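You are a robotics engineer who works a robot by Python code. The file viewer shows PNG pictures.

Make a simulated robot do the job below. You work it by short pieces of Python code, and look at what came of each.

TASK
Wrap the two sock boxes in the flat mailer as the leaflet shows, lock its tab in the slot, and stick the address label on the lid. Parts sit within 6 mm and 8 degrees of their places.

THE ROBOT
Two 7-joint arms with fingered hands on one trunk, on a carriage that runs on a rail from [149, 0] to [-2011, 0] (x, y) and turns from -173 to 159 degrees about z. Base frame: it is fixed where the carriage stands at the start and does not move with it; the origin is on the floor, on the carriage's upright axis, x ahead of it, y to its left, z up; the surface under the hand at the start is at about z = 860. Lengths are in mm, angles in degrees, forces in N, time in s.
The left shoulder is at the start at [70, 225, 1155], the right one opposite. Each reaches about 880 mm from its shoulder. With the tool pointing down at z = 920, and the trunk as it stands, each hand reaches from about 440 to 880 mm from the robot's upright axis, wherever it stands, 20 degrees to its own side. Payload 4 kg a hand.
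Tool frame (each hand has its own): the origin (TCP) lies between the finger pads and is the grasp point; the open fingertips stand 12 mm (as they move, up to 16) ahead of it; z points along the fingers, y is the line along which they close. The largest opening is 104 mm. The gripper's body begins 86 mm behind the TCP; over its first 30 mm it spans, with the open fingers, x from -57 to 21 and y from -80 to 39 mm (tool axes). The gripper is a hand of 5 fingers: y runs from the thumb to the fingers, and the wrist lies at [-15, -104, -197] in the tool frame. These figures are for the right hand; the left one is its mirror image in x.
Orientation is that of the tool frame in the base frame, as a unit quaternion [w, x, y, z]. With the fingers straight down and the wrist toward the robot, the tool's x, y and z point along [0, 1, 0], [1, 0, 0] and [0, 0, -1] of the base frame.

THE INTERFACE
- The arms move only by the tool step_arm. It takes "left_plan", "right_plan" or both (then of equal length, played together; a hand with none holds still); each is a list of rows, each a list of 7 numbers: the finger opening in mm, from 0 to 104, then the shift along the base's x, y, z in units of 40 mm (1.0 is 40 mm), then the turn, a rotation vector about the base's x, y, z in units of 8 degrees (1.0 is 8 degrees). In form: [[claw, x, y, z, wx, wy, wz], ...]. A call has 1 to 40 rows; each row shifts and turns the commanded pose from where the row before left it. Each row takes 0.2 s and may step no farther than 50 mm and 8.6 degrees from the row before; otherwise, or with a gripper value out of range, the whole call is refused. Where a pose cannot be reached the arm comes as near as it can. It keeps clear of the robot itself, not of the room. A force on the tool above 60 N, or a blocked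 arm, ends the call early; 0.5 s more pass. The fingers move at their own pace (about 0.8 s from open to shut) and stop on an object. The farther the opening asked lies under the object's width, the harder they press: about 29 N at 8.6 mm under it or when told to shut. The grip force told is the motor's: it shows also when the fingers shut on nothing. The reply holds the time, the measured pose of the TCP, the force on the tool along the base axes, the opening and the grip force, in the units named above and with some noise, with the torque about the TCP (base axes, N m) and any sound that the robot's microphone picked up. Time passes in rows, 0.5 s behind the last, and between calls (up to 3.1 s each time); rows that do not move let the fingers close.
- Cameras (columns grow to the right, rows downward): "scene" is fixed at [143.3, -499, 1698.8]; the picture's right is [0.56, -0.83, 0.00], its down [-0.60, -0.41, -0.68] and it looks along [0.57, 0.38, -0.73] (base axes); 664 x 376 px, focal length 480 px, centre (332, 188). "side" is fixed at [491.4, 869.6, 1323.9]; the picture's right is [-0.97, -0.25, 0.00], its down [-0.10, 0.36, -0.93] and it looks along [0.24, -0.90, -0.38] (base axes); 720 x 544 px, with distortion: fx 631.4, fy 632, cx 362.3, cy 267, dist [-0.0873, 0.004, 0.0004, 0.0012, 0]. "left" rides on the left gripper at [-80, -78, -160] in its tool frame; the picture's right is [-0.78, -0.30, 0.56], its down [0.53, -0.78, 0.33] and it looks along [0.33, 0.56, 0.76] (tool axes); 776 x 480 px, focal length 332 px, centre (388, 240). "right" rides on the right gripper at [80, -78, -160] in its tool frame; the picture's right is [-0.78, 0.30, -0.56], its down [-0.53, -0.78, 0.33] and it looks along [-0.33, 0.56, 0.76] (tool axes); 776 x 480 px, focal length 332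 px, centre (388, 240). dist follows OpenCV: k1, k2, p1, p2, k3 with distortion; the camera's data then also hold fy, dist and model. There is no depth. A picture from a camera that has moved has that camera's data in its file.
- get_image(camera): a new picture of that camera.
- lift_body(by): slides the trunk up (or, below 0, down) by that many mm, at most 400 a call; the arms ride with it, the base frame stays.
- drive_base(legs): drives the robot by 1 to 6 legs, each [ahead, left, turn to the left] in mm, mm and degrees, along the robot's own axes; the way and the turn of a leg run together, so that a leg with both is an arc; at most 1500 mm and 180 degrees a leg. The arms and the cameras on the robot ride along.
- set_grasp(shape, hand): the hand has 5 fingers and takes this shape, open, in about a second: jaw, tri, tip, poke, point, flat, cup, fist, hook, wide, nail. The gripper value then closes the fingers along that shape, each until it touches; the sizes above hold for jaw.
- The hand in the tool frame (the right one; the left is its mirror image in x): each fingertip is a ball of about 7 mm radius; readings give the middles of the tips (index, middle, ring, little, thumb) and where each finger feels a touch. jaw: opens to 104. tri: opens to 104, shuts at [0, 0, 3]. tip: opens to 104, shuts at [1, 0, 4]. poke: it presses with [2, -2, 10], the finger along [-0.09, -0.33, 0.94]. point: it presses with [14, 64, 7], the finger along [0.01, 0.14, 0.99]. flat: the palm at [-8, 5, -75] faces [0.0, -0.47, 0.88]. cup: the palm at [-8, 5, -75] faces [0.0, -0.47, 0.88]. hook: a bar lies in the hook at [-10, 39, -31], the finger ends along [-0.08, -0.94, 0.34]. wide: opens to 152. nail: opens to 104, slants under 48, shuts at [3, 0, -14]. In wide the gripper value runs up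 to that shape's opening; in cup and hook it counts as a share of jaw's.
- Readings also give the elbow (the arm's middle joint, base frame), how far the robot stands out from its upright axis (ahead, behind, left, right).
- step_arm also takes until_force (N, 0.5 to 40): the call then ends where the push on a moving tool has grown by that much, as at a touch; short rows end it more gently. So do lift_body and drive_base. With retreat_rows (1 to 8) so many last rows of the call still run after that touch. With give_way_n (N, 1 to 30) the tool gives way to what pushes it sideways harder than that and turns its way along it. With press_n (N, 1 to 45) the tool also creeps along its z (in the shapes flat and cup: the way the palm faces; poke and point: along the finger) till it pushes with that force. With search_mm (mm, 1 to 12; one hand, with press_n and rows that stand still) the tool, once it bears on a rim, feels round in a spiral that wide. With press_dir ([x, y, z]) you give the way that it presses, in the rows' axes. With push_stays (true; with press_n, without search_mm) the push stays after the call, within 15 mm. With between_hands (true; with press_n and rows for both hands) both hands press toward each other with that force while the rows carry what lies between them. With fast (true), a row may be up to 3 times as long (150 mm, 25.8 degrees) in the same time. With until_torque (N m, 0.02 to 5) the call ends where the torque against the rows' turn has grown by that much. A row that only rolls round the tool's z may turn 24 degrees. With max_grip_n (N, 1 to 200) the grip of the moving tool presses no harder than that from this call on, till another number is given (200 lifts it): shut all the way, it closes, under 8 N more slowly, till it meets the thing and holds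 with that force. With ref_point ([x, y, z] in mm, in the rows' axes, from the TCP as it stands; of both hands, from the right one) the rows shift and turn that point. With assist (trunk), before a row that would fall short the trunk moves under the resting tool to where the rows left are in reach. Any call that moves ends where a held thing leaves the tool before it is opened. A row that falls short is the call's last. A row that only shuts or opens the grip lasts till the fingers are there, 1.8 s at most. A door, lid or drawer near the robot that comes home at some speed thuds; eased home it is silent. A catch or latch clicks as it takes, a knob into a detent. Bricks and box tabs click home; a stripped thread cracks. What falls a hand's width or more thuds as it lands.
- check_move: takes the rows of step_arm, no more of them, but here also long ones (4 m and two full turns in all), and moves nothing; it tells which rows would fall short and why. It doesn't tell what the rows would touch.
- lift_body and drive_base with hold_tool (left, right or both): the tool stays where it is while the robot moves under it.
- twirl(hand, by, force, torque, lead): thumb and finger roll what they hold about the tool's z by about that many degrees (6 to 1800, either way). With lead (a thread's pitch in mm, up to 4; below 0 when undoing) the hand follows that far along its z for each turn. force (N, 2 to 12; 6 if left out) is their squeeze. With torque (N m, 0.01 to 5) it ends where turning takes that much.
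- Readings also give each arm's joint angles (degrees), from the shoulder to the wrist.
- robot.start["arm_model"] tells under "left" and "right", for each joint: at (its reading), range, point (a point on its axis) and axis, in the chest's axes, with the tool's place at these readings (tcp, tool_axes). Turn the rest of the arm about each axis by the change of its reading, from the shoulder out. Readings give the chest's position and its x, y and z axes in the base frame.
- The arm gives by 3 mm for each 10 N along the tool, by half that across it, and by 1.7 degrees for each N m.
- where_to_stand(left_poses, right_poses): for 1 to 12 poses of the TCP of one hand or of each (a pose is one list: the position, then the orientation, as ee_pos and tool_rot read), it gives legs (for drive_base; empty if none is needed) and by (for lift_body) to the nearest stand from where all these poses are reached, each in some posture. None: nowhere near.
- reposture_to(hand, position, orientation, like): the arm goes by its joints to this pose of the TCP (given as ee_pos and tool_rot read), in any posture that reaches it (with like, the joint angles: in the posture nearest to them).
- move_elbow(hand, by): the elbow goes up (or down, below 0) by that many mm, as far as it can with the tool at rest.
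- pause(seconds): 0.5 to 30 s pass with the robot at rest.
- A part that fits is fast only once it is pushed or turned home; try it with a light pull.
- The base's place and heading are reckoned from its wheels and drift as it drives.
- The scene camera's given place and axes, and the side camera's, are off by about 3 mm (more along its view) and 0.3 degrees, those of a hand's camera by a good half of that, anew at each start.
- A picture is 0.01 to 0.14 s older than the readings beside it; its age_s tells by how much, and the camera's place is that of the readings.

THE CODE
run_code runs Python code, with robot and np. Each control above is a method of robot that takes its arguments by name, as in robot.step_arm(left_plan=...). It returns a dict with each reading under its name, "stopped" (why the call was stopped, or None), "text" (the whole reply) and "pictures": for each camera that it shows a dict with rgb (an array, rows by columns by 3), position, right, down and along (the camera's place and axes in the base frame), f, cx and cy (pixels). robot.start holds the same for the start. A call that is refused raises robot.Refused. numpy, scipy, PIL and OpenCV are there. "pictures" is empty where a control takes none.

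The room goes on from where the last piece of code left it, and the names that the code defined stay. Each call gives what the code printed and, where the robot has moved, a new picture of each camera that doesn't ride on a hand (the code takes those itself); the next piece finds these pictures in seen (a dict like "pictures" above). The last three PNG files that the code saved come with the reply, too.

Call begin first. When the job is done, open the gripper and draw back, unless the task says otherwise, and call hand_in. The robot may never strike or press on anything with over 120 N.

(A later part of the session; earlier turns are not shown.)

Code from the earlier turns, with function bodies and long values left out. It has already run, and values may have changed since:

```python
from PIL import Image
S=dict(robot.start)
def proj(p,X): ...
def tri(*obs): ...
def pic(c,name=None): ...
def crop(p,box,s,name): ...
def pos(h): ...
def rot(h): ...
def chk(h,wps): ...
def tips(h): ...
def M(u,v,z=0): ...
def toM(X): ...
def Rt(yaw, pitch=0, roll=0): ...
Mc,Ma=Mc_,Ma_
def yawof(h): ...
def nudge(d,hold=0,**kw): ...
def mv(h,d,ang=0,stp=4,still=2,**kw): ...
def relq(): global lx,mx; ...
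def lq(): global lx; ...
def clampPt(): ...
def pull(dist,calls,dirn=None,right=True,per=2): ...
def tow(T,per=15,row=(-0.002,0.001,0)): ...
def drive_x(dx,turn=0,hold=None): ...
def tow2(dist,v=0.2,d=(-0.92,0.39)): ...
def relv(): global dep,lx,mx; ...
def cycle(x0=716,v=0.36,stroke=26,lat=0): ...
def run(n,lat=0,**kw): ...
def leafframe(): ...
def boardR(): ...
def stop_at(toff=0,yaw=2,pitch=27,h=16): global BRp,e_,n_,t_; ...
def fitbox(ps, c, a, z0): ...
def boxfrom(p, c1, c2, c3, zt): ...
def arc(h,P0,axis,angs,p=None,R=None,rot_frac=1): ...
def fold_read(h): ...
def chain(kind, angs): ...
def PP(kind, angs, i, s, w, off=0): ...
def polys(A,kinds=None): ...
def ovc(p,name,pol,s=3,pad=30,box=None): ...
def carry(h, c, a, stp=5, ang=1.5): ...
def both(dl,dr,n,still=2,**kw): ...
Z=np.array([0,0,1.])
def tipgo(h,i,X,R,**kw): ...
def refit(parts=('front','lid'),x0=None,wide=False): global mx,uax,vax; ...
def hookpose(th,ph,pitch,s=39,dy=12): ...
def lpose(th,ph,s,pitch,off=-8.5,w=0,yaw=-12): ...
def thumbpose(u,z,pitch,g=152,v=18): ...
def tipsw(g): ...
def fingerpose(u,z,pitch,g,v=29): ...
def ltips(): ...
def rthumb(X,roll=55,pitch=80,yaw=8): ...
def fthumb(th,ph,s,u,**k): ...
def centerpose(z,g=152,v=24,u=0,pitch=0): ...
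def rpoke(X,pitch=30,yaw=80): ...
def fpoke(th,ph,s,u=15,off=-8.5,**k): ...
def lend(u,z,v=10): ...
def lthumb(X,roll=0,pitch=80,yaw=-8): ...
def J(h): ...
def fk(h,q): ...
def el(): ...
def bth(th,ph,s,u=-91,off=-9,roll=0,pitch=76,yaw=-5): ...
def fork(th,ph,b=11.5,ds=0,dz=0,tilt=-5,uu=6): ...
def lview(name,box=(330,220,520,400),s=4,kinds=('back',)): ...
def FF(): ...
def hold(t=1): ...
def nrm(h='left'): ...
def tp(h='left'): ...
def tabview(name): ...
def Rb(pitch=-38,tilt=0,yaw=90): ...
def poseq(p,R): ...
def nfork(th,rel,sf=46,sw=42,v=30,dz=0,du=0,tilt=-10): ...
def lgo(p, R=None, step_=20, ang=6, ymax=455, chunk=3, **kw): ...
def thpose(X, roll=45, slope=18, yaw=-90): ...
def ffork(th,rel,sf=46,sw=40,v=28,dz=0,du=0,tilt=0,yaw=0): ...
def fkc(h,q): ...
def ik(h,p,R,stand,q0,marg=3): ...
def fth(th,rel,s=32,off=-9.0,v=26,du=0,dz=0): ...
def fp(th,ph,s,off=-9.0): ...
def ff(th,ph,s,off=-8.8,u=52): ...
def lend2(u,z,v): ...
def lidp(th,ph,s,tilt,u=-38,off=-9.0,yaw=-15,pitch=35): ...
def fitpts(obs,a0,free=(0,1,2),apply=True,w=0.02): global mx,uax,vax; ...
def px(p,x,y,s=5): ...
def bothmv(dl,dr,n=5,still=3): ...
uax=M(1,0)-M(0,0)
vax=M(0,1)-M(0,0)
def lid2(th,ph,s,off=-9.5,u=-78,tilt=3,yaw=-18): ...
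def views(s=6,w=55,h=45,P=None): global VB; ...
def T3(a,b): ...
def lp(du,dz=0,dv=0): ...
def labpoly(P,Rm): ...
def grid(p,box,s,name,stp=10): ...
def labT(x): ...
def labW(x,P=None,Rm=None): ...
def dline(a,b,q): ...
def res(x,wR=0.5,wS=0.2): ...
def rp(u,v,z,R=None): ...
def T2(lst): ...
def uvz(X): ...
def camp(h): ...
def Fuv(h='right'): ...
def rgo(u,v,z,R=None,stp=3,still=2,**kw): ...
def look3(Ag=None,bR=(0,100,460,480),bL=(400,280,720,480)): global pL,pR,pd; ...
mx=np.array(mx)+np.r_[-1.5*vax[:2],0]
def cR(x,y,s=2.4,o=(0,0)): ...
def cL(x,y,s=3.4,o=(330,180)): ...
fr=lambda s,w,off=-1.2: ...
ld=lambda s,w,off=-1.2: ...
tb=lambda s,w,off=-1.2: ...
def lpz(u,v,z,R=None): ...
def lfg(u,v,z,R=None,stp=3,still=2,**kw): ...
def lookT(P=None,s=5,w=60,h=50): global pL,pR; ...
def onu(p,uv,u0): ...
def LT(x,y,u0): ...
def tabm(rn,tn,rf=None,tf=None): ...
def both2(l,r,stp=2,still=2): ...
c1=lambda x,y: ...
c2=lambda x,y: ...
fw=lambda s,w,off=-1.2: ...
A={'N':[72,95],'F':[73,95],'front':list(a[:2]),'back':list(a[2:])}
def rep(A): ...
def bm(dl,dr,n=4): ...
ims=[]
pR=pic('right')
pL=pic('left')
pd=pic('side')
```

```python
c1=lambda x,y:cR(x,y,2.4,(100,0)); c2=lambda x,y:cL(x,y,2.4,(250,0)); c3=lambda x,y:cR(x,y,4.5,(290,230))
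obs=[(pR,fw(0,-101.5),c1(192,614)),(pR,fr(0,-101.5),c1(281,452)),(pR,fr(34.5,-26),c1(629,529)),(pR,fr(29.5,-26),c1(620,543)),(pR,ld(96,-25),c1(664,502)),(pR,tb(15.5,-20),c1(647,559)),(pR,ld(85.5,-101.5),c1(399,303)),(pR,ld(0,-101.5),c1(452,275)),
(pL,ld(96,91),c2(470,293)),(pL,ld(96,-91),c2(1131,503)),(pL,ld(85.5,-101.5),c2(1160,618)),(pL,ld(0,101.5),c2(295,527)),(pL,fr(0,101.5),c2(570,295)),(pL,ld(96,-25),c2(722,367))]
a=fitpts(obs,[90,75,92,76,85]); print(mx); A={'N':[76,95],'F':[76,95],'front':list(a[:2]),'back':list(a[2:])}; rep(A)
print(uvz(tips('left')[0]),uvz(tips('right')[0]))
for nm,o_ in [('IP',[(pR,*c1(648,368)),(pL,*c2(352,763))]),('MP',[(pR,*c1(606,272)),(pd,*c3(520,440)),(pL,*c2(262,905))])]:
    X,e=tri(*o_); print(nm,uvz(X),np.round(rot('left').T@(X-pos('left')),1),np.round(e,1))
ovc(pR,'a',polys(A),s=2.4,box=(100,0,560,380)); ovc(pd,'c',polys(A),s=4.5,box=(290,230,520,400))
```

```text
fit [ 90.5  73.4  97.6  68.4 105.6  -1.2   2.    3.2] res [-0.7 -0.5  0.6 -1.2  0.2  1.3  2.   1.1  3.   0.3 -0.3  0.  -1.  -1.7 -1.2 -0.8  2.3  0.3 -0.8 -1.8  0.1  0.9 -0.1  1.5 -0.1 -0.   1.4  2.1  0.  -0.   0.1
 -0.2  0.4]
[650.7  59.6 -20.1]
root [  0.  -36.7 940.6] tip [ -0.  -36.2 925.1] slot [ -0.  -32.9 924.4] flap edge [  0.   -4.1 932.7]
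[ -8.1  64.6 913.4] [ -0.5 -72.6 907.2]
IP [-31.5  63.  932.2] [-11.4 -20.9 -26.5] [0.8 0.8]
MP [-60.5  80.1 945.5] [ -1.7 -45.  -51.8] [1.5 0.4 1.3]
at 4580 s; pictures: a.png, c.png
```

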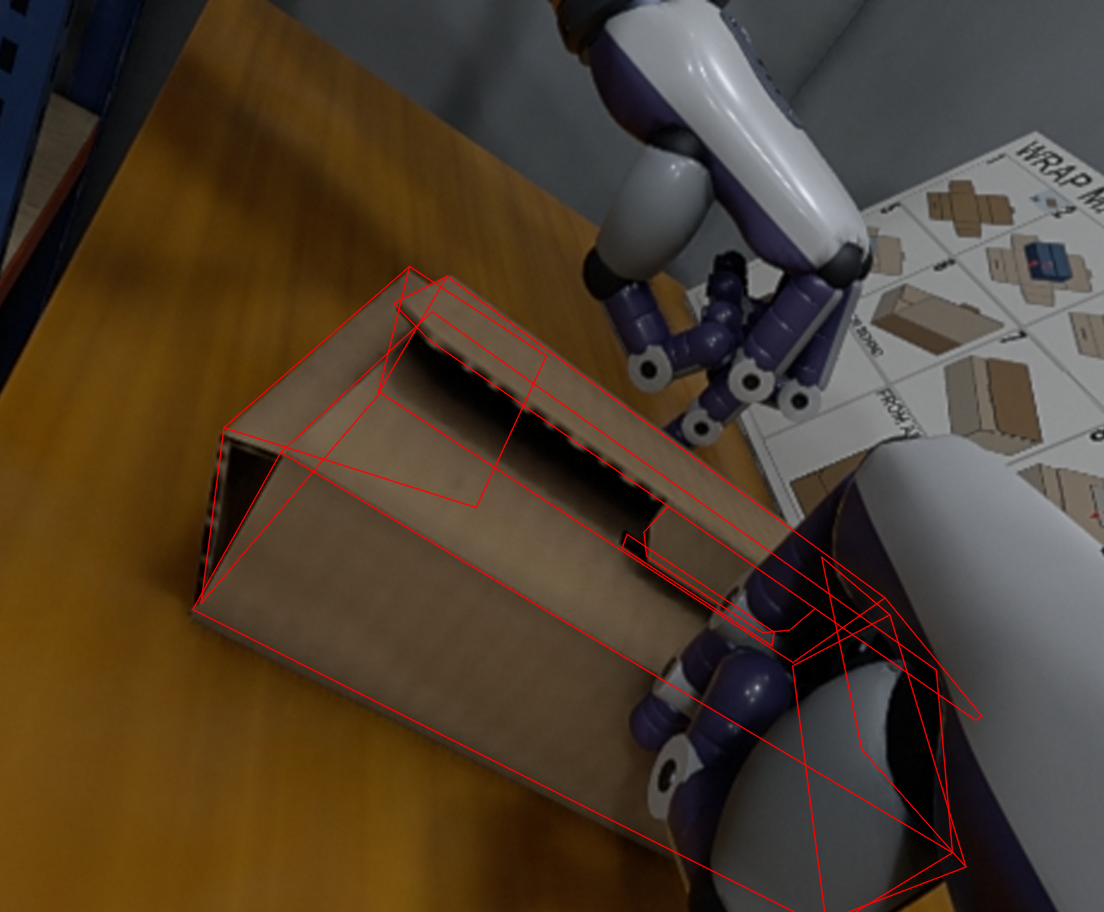

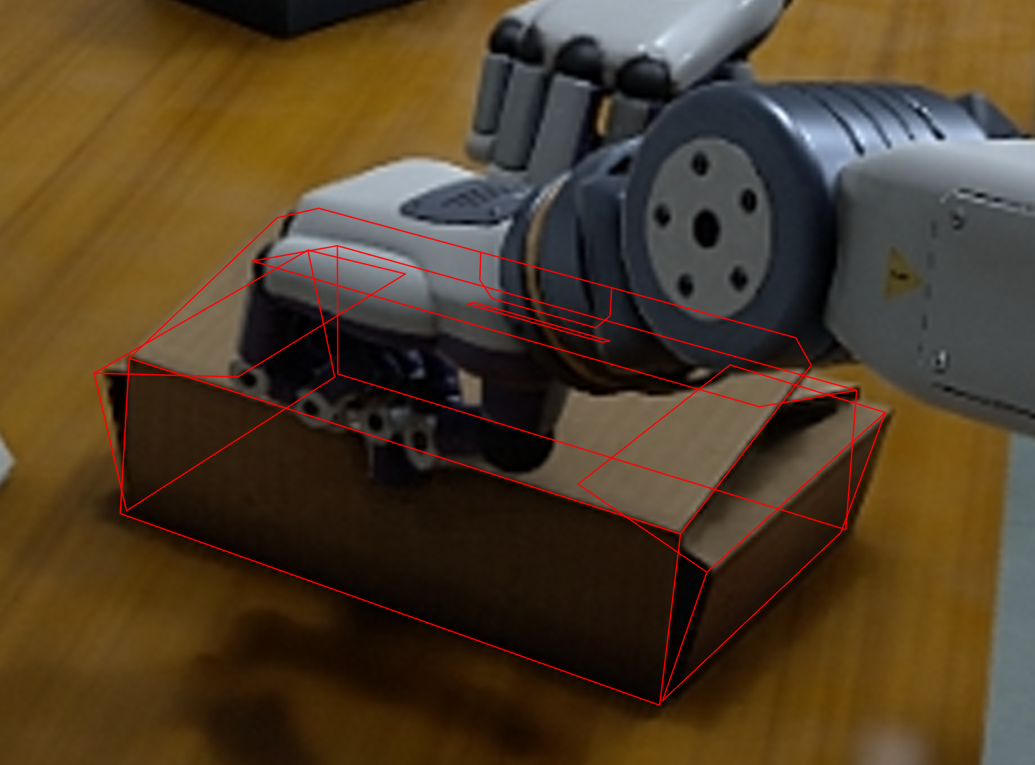

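```python
bm((0,5,-1),(0,-4,0),4); bm((0,10,0),(0,-10,0),6); bm((0,12,0),(0,-10,0),5)
RL=Rt(Ma+5,24); RR=Rt(Ma+92,25)
rgo(20,-100,975,stp=10,still=0); rgo(45,-62,975,stp=10)
lgo([lpz(-20,100,990),lpz(-110,40,1000)],step_=20); hold(0.5)
look3({'N':[72,85],'F':[73,85],'front':[70,78],'back':[76,78,84]},bR=(0,0,460,380),bL=(330,100,776,480))
```

```text
FL [0.56, 1.3, 0.47] FR [-0.37, -1.09, 0.06] touch [True, False, False, False, False]
   L [ -6.2  69.4 911.5] [0.1 1.4 0.5] R [ -1.6 -80.  906.6] [ 0.  -1.1  0.1] None
FL [-0.12, 0.97, -0.42] FR [-0.34, -0.78, -0.04] touch [True, False, False, False, False]
   L [ -7.7  78.4 911.7] [-0.5  0.9 -0.4] R [ -1.2 -84.3 906.8] [-0.1 -0.8 -0. ] None
FL [-0.1, 0.3, 0.27] FR [-0.12, -0.2, -0.43] touch [True, False, False, False, False]
   L [  1.6  92.3 912.4] [-0.2  0.2  0.3] R [ -2.2 -94.1 906.9] [-0.  -0.2 -0.4] None
[ 18.9 -99.7 974.2] F [-0.  -0.2 -0.4] None
[ 44.8 -60.7 974.6] F [ 0.  -0.2  0.1] None
  elbow 456.9 -> [246.8, 443.5, 1066.1]
  elbow 460.6 -> [220.8, 434.5, 1008.5]
elbows [220.8, 434.5, 1008.5] [374.3, -364.6, 1188.0] JL [52.6, 31.9, -51.6, 114.0, 26.4, -67.5, 40.6] JR [93.4, 38.5, -108.7, 69.3, -20.1, 34.4, 105.7]
FL [0.33, 0.28, -0.15] FR [-0.24, -0.04, -0.1] touch [True, False, False, False, False]
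at 4595 s; pictures: scene, side, a.png, b.png, c.png
```

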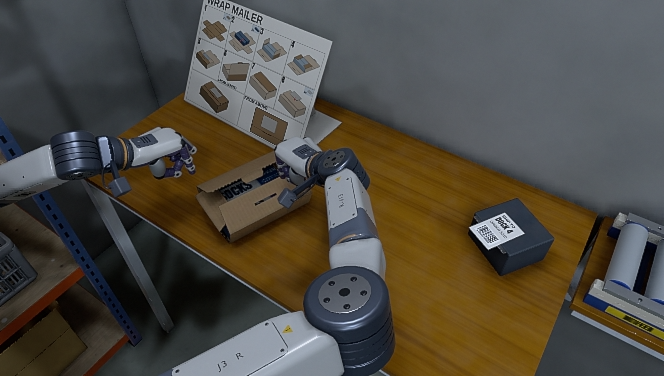

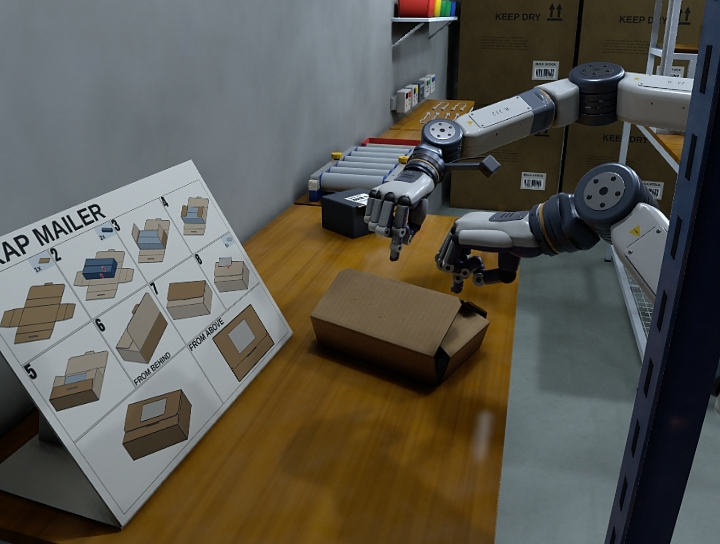

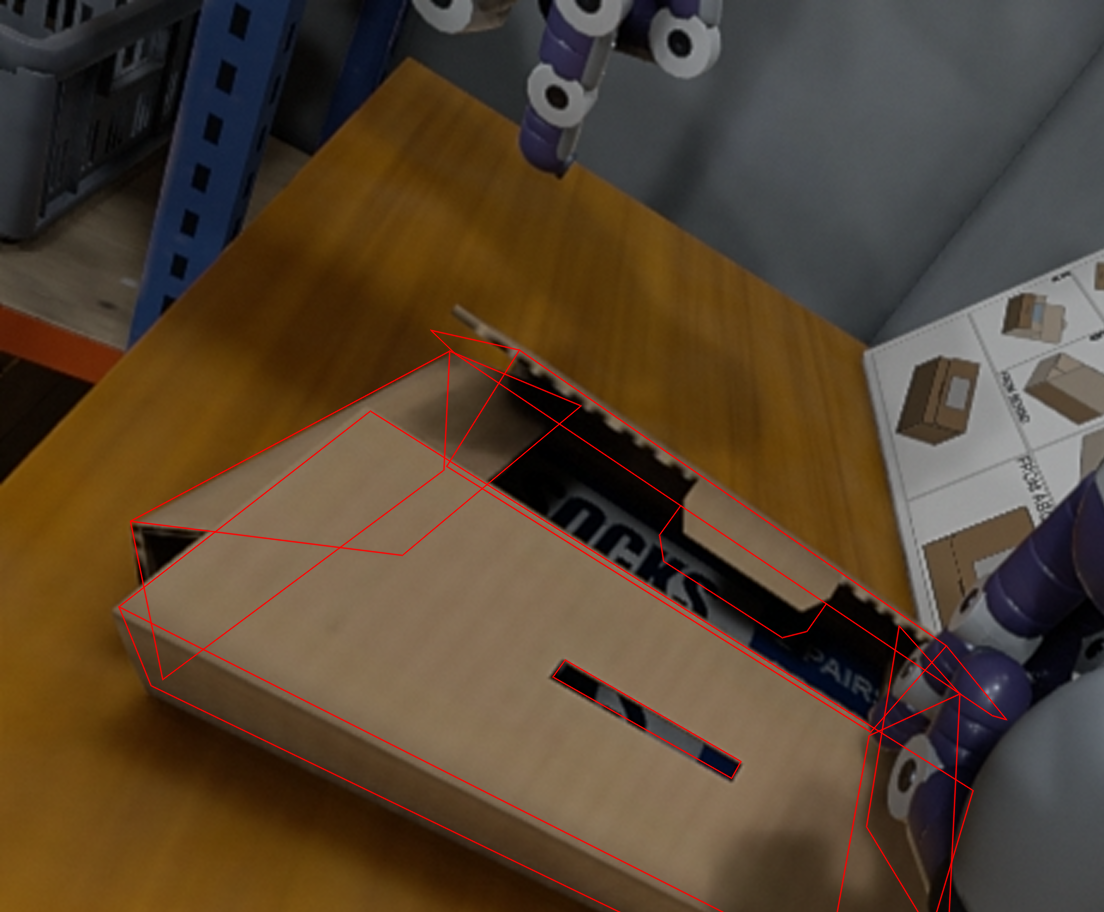

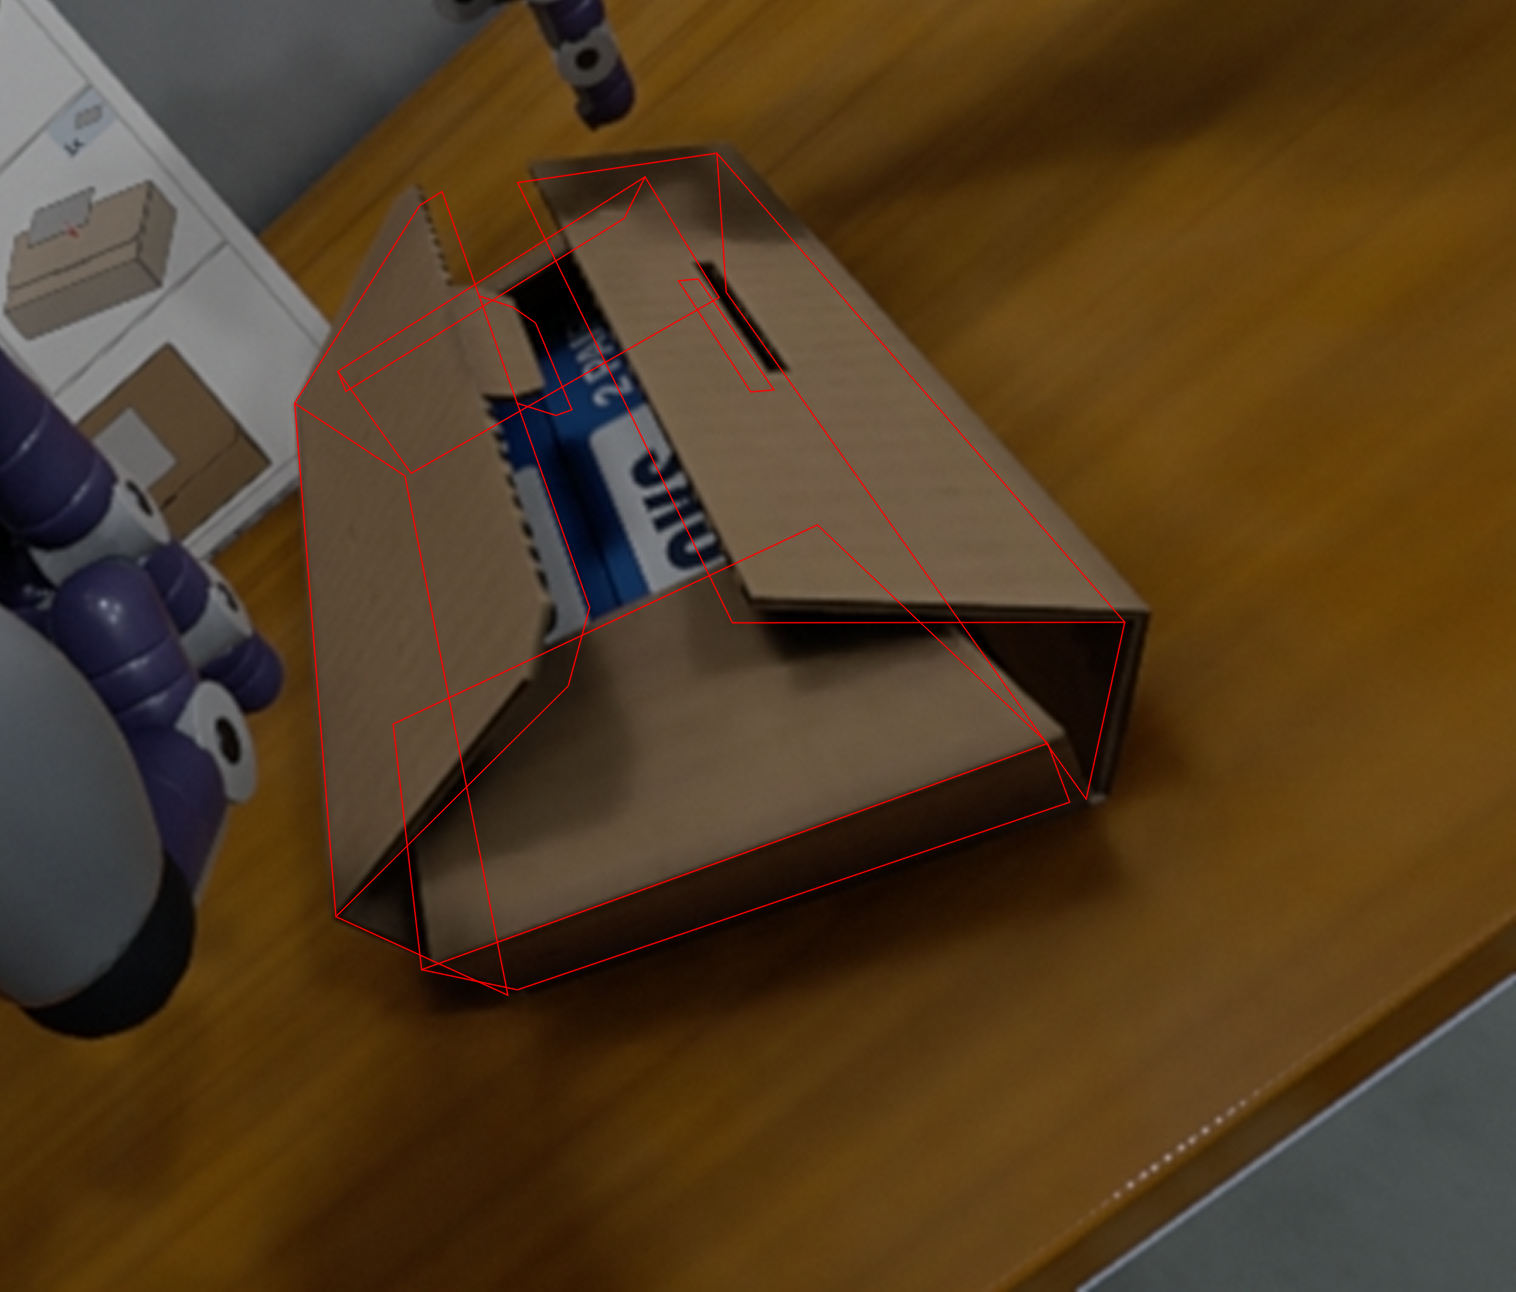

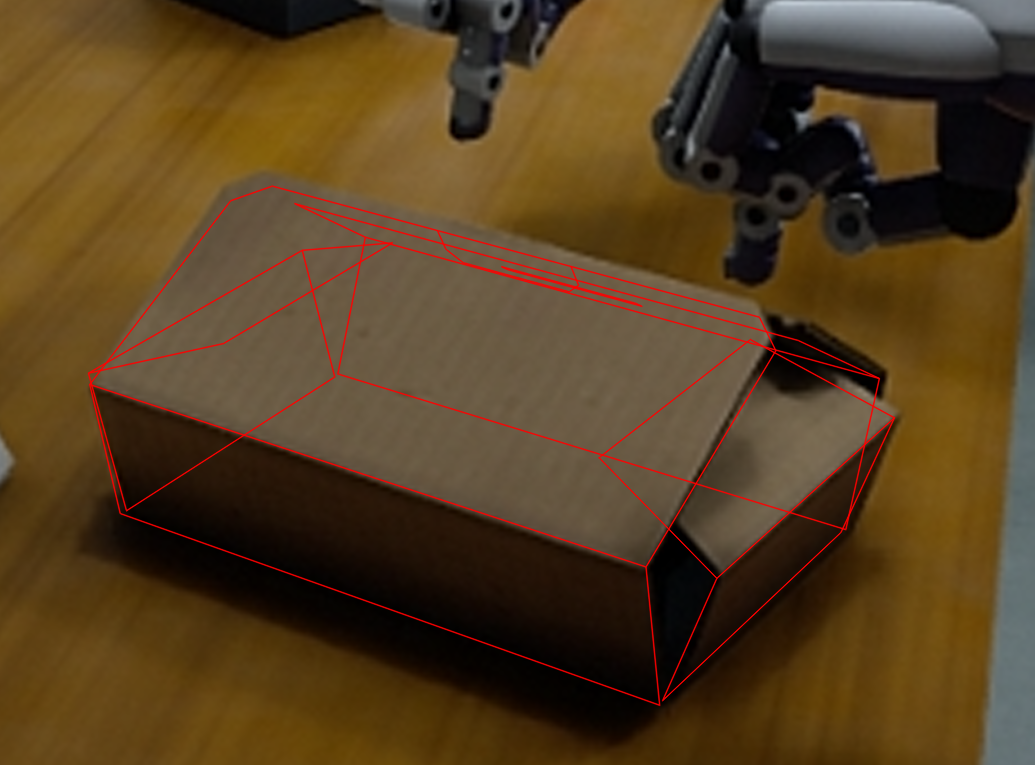

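```python
c1=lambda x,y:cR(x,y,2.4,(0,0)); c2=lambda x,y:cL(x,y,3.4,(330,100))
nf=lambda s,w,off=-1.2:(lambda x:PP('N',x[5:7],1,s,w,off))
obs=[(pR,fr(0,-101.5),c1(113,607)),(pR,fr(62,-95.5),c1(372,410)),(pR,fr(34.5,-26),c1(565,659)),(pR,fr(29.5,-26),c1(551,677)),(pR,fr(34.5,26),c1(743,763)),(pR,fr(29.5,26),c1(732,781)),(pR,ld(96,-25),c1(697,477)),(pR,ld(96,25),c1(845,578)),(pR,tb(15.5,-20),c1(683,530)),(pR,tb(15.5,20),c1(800,611)),(pR,ld(85.5,-101.5),c1(457,304)),(pR,nf(0,-61),c1(132,522)),(pR,nf(0,61),c1(449,352)),
(pL,fr(62,95.5),c2(531,163)),(pL,fr(62,-95.5),c2(752,596)),(pL,fr(0,-101.5),c2(1150,611)),(pL,fr(34.5,26),c2(693,264)),(pL,fr(29.5,-26),c2(790,371)),(pL,ld(96,25),c2(447,286)),(pL,ld(96,-25),c2(484,394)),(pL,tb(15.5,-20),c2(542,386)),(pL,tb(15.5,20),c2(512,300)),(pL,ld(96,91),c2(415,186)),(pL,ld(85.5,-101.5),c2(527,675)),(pL,ld(0,-101.5),c2(335,915)),(pL,ld(0,101.5),c2(293,403)),(pL,nf(0,-61),c2(1064,734)),(pL,nf(0,61),c2(431,962))]
a=fitpts(obs,[69,75,75,73,84,72,85]); print(mx); A={'N':list(a[5:7]),'F':[73,85],'front':list(a[:2]),'back':list(a[2:5])}; rep(A)
# end flap's free edge: two points on it in each view
for ph in (78,82,86,90):
    e=[PP('N',[a[5],ph],1,50.5,w,-1.2) for w in (-49,49)]; uL=proj(pL,e); uR=proj(pR,e)
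    print(ph,[round(dline(*uL,c2(*q)),1) for q in [(592,617),(722,562)]],[round(dline(*uR,c1(*q)),1) for q in [(490,483),(545,432)]],uvz(e[0]))
for k,an in (('front',A['front']),('back',A['back'])):
    H=PP(k,an,1,0,0); th=np.radians(180-an[0]-an[1]); print(k,'underside at |v|=49',H[2]+(abs(toM(H)[1])-49)*np.tan(th)-1.2/np.cos(th))
```

```text
fit [70.6 73.8 72.9 75.7 78.4 74.  55.7 -0.8 -2.3 -0.1] res [-1.9  1.2 -3.5 -2.2 -0.6  1.4 -0.1  1.3  0.   1.3  0.5  1.   1.9  0.1  0.1 -0.4 -0.1  2.4  0.8  1.6 -2.  -0.1 -2.8  0.9  0.3 -0.  -1.9 -0.1 -1.4  0.4 -3.2
  0.4 -1.6  0.2 -1.5  0.8 -0.5 -0.2 -1.8 -0.6  1.1 -0.1 -0.   0.1 -0.5 -1.2 -1.1  0.2 -1.2  0.6 -0.2  0.2 -1.8 -0.9 -1.2 -0.6  0.  -0.  -0.   0.1 -0.1  0.
 -0.6]
[649.9  57.4 -20.2]
root [  0.   -2.2 965.4] tip [  0.  -12.7 954.1] slot [  0.  -55.4 931. ] flap edge [  0.  -31.  948.5]
78 [np.float64(-1.0), np.float64(-2.8)] [np.float64(4.0), np.float64(1.9)] [-70.5 -49.  934.9]
82 [np.float64(0.4), np.float64(-1.3)] [np.float64(-0.0), np.float64(-1.6)] [-68.9 -49.  931.7]
86 [np.float64(2.1), np.float64(0.5)] [np.float64(-3.6), np.float64(-4.8)] [-67.5 -49.  928.5]
90 [np.float64(4.1), np.float64(2.6)] [np.float64(-6.7), np.float64(-7.5)] [-66.3 -49.  925.2]
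front underside at |v|=49 932.6085961073398
back underside at |v|=49 932.7697920574217
at 4595 s; pictures: none, as the robot has not moved
```

```python
RR=Rt(Ma+84,25)
chk('right',[rp(30,30,1000),rp(30,83,915)])
lgo(*lpz(-135,35,1000),step_=15)
rgo(30,0,1000,stp=10,still=0); rgo(30,52,985,stp=10,still=0); rgo(30,53,948,stp=8)
for v,z in [(58,934),(65,928),(72,925),(78,921),(83,916.5)]: 
    rgo(30,v,z,stp=2.5)
    if S['right_mean force'][2]>8: break
look3({'N':[70,96],'F':[70,98],'front':[70,74],'back':[49,109,80]},bR=(0,100,460,480),bL=(330,100,776,480))
```

```text
every row is in reach
right fingertips at the last pose, as now bent (base frame): [[708.0, 126.0, 916.0], [707.0, 98.0, 959.0], [718.0, 85.0, 965.0], [727.0, 76.0, 970.0], [695.0, 107.0, 954.0]]
elbows [208.8, 440.3, 1005.8] [377.5, -365.8, 1186.3] JL [50.9, 33.9, -51.1, 119.5, 25.2, -70.4, 42.8] JR [93.4, 38.4, -108.6, 69.3, -20.1, 34.4, 105.7]
[  30.4    1.8 1000.9] F [-0.2 -0.1 -0.1] None
[ 27.9  53.8 983.5] F [-0.2 -0.1 -0.1] None
[ 30.9  54.4 947.9] F [0.4 0.3 0.1] None
[ 30.   58.4 933. ] F [0.3 0.3 1.3] None
[ 29.3  65.8 929.8] F [ 0.1 -0.4  3.4] None
[ 30.7  71.6 924.9] F [-0.3 -0.7  5. ] None
[ 31.1  79.5 919.4] F [ 0.3 -0.3  5.8] None
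[ 31.4  82.1 918.2] F [ 0.8 -0.4  6.8] None
at 4609 s; pictures: scene, side, a.png, b.png, c.png
```

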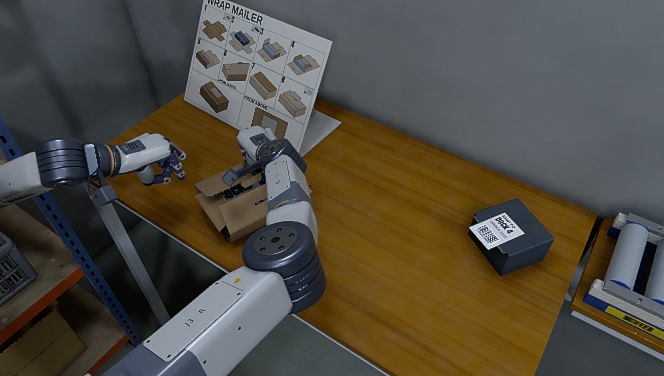

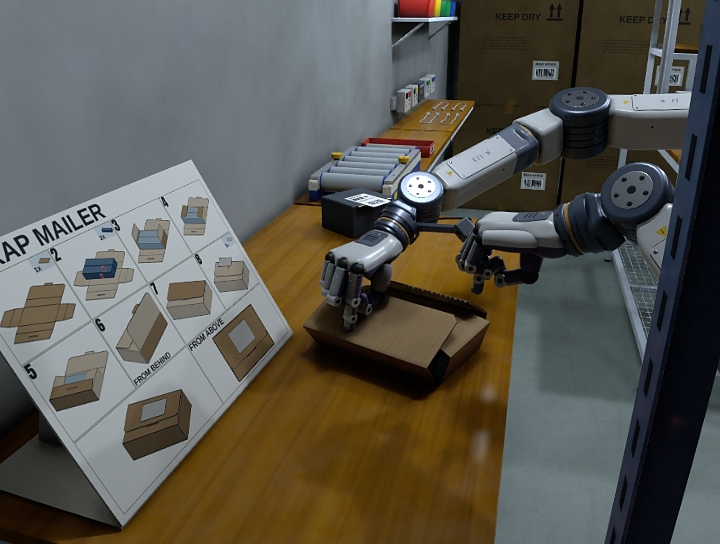

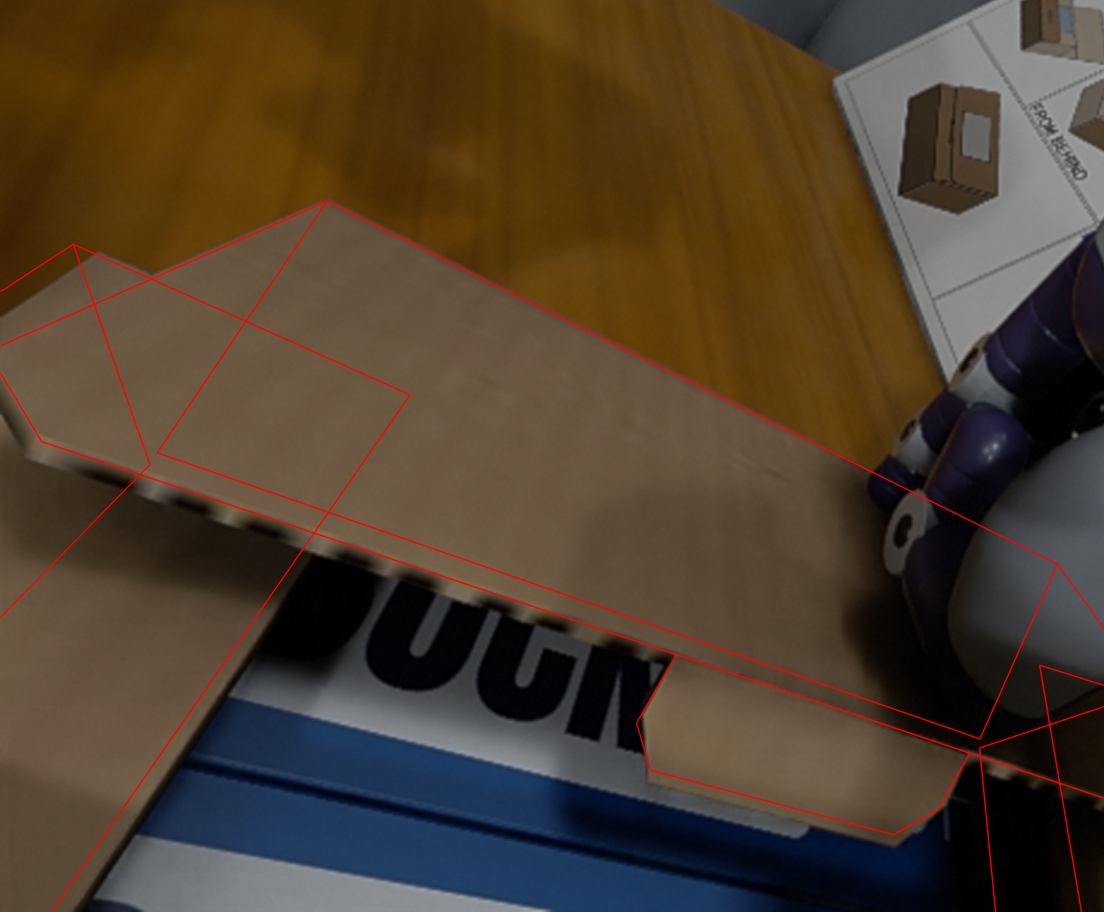

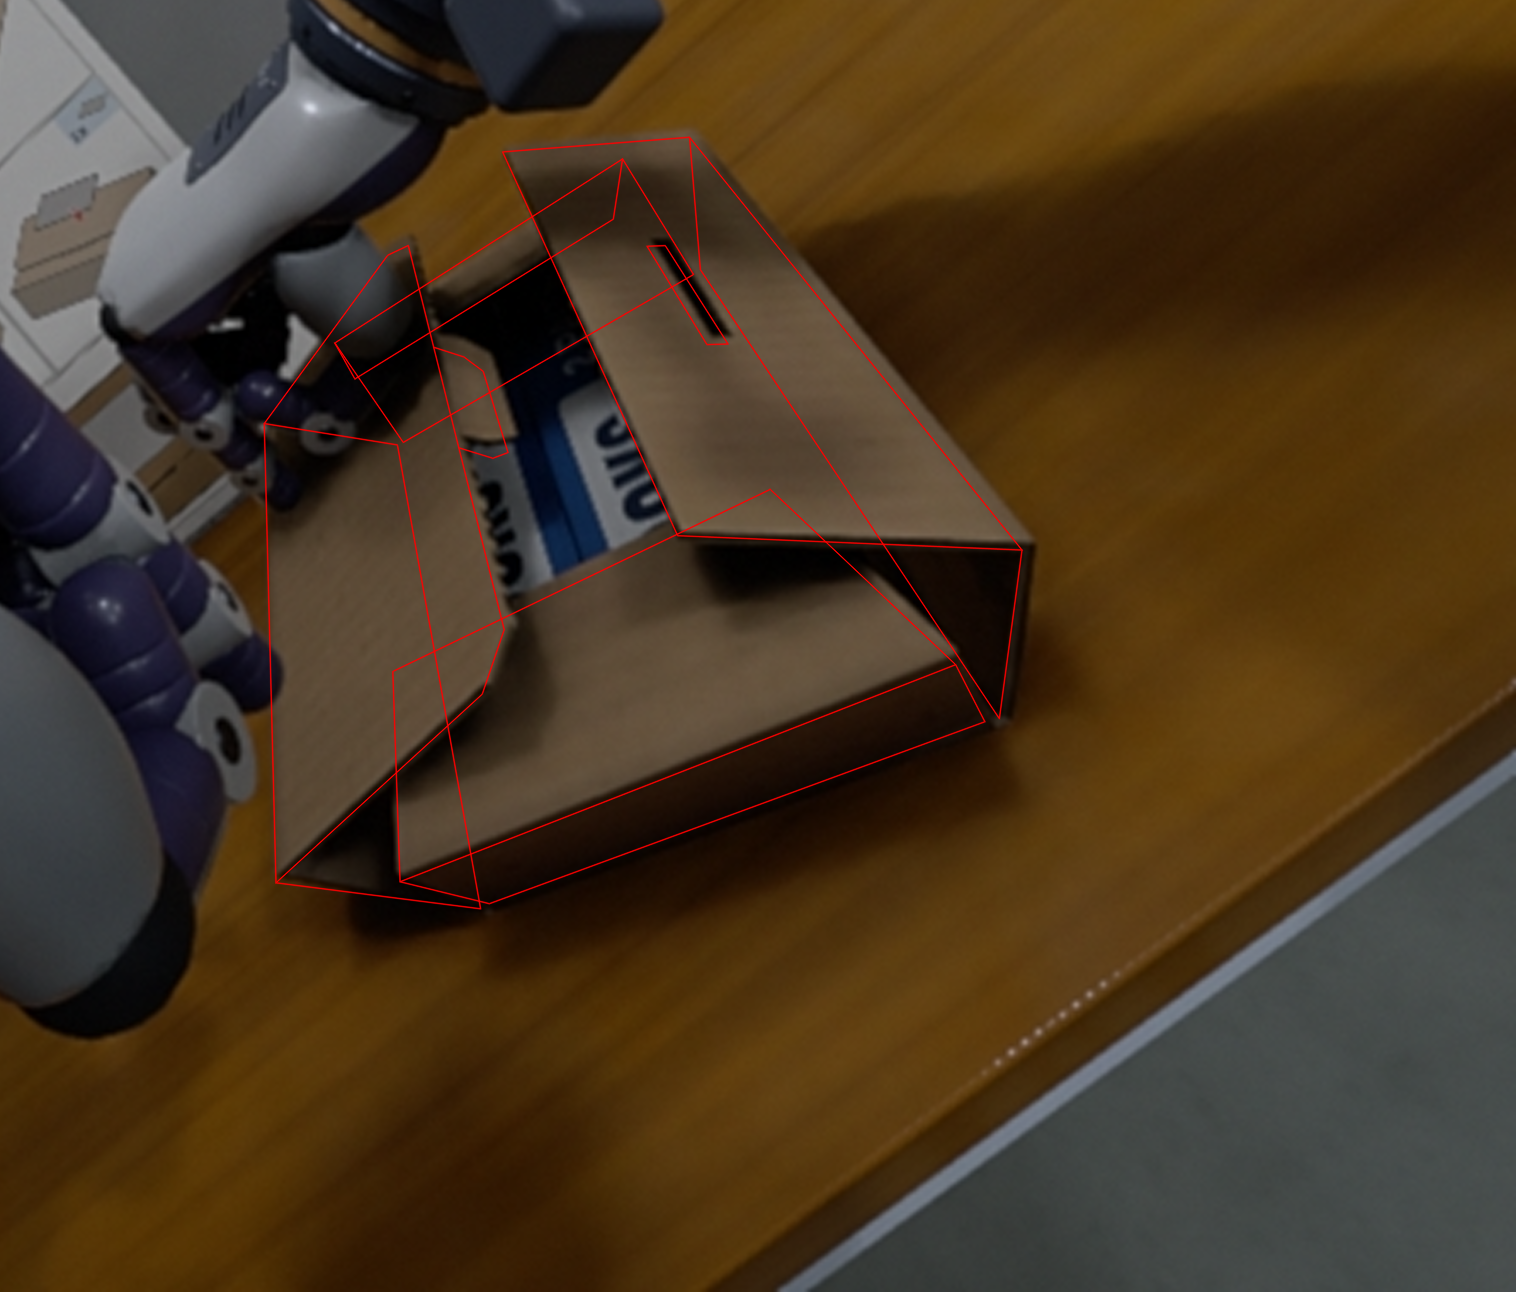

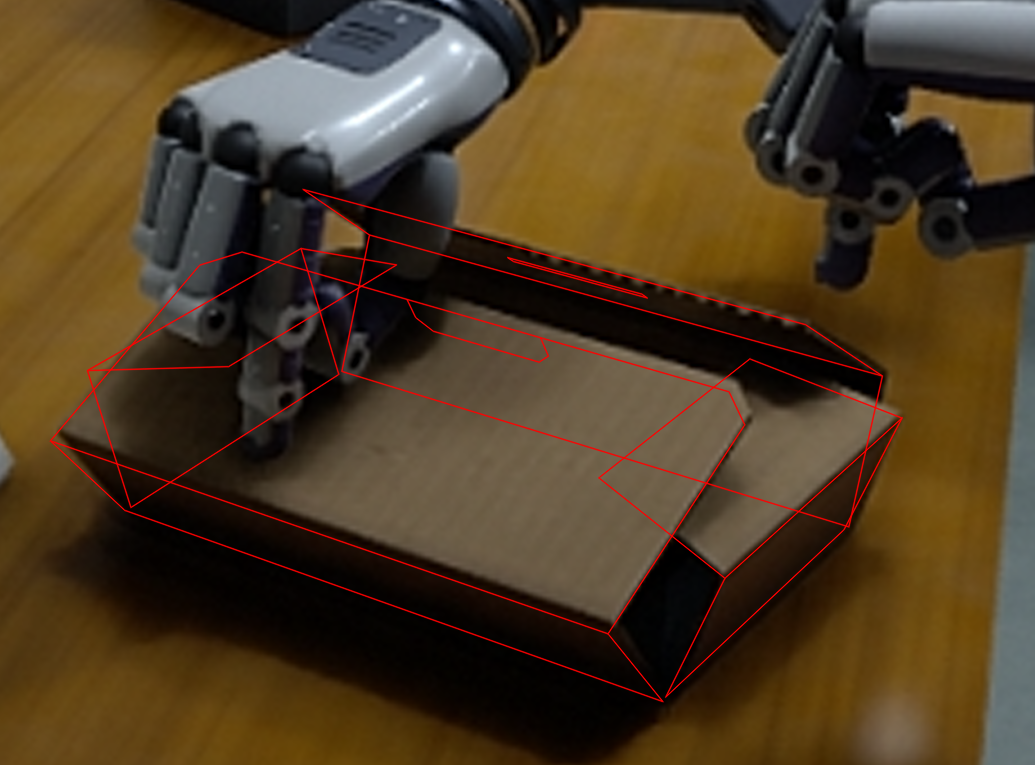

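```python
rgo(30,86,915,stp=1.5); hold(1.5)
for v,z in [(78,926),(68,942),(60,985)]: rgo(30,v,z,stp=4)
rgo(40,0,1005,stp=10,still=0); rgo(55,-60,985,stp=10,still=0); rgo(55,-60,948,stp=8)
for v,z in [(-61,936),(-65,929),(-70,923),(-74,919.5)]: 
    rgo(55,v,z,stp=2.5)
    if S['right_mean force'][2]>8: break
look3({'N':[70,100],'F':[70,100],'front':[52,106],'back':[66,83,80]},bR=(0,0,460,380),bL=(330,100,776,480))
```

```text
[ 28.7  83.9 916. ] F [2.  3.  9.4] None
FL [-0.06, -0.11, 0.02] FR [3.47, 3.34, 9.68] touch [True, False, False, False, False]
[ 28.1  71.2 918.3] F [-0.9  1.5  3.6] None
[ 31.   68.4 941.2] F [-0.4  0.   0.6] None
[ 30.2  61.8 983.9] F [ 0.2 -0.3  0.5] None
[  39.1    2.  1002.7] F [ 0.2 -0.3  0.5] None
[ 56.6 -61.9 985. ] F [ 0.2 -0.3  0.5] None
[ 54.6 -58.2 947.6] F [ 0.1 -0.7  0.9] None
[ 54.1 -60.3 938. ] F [ 0.1 -0.2  3.1] None
[ 56.1 -60.9 929.2] F [-0.8  0.4  4.1] None
[ 57.  -70.4 922.6] F [0.1 1.4 5.4] None
[ 54.  -70.3 920.6] F [0.9 1.7 7.7] None
at 4631 s; pictures: scene, side, a.png, b.png, c.png
```

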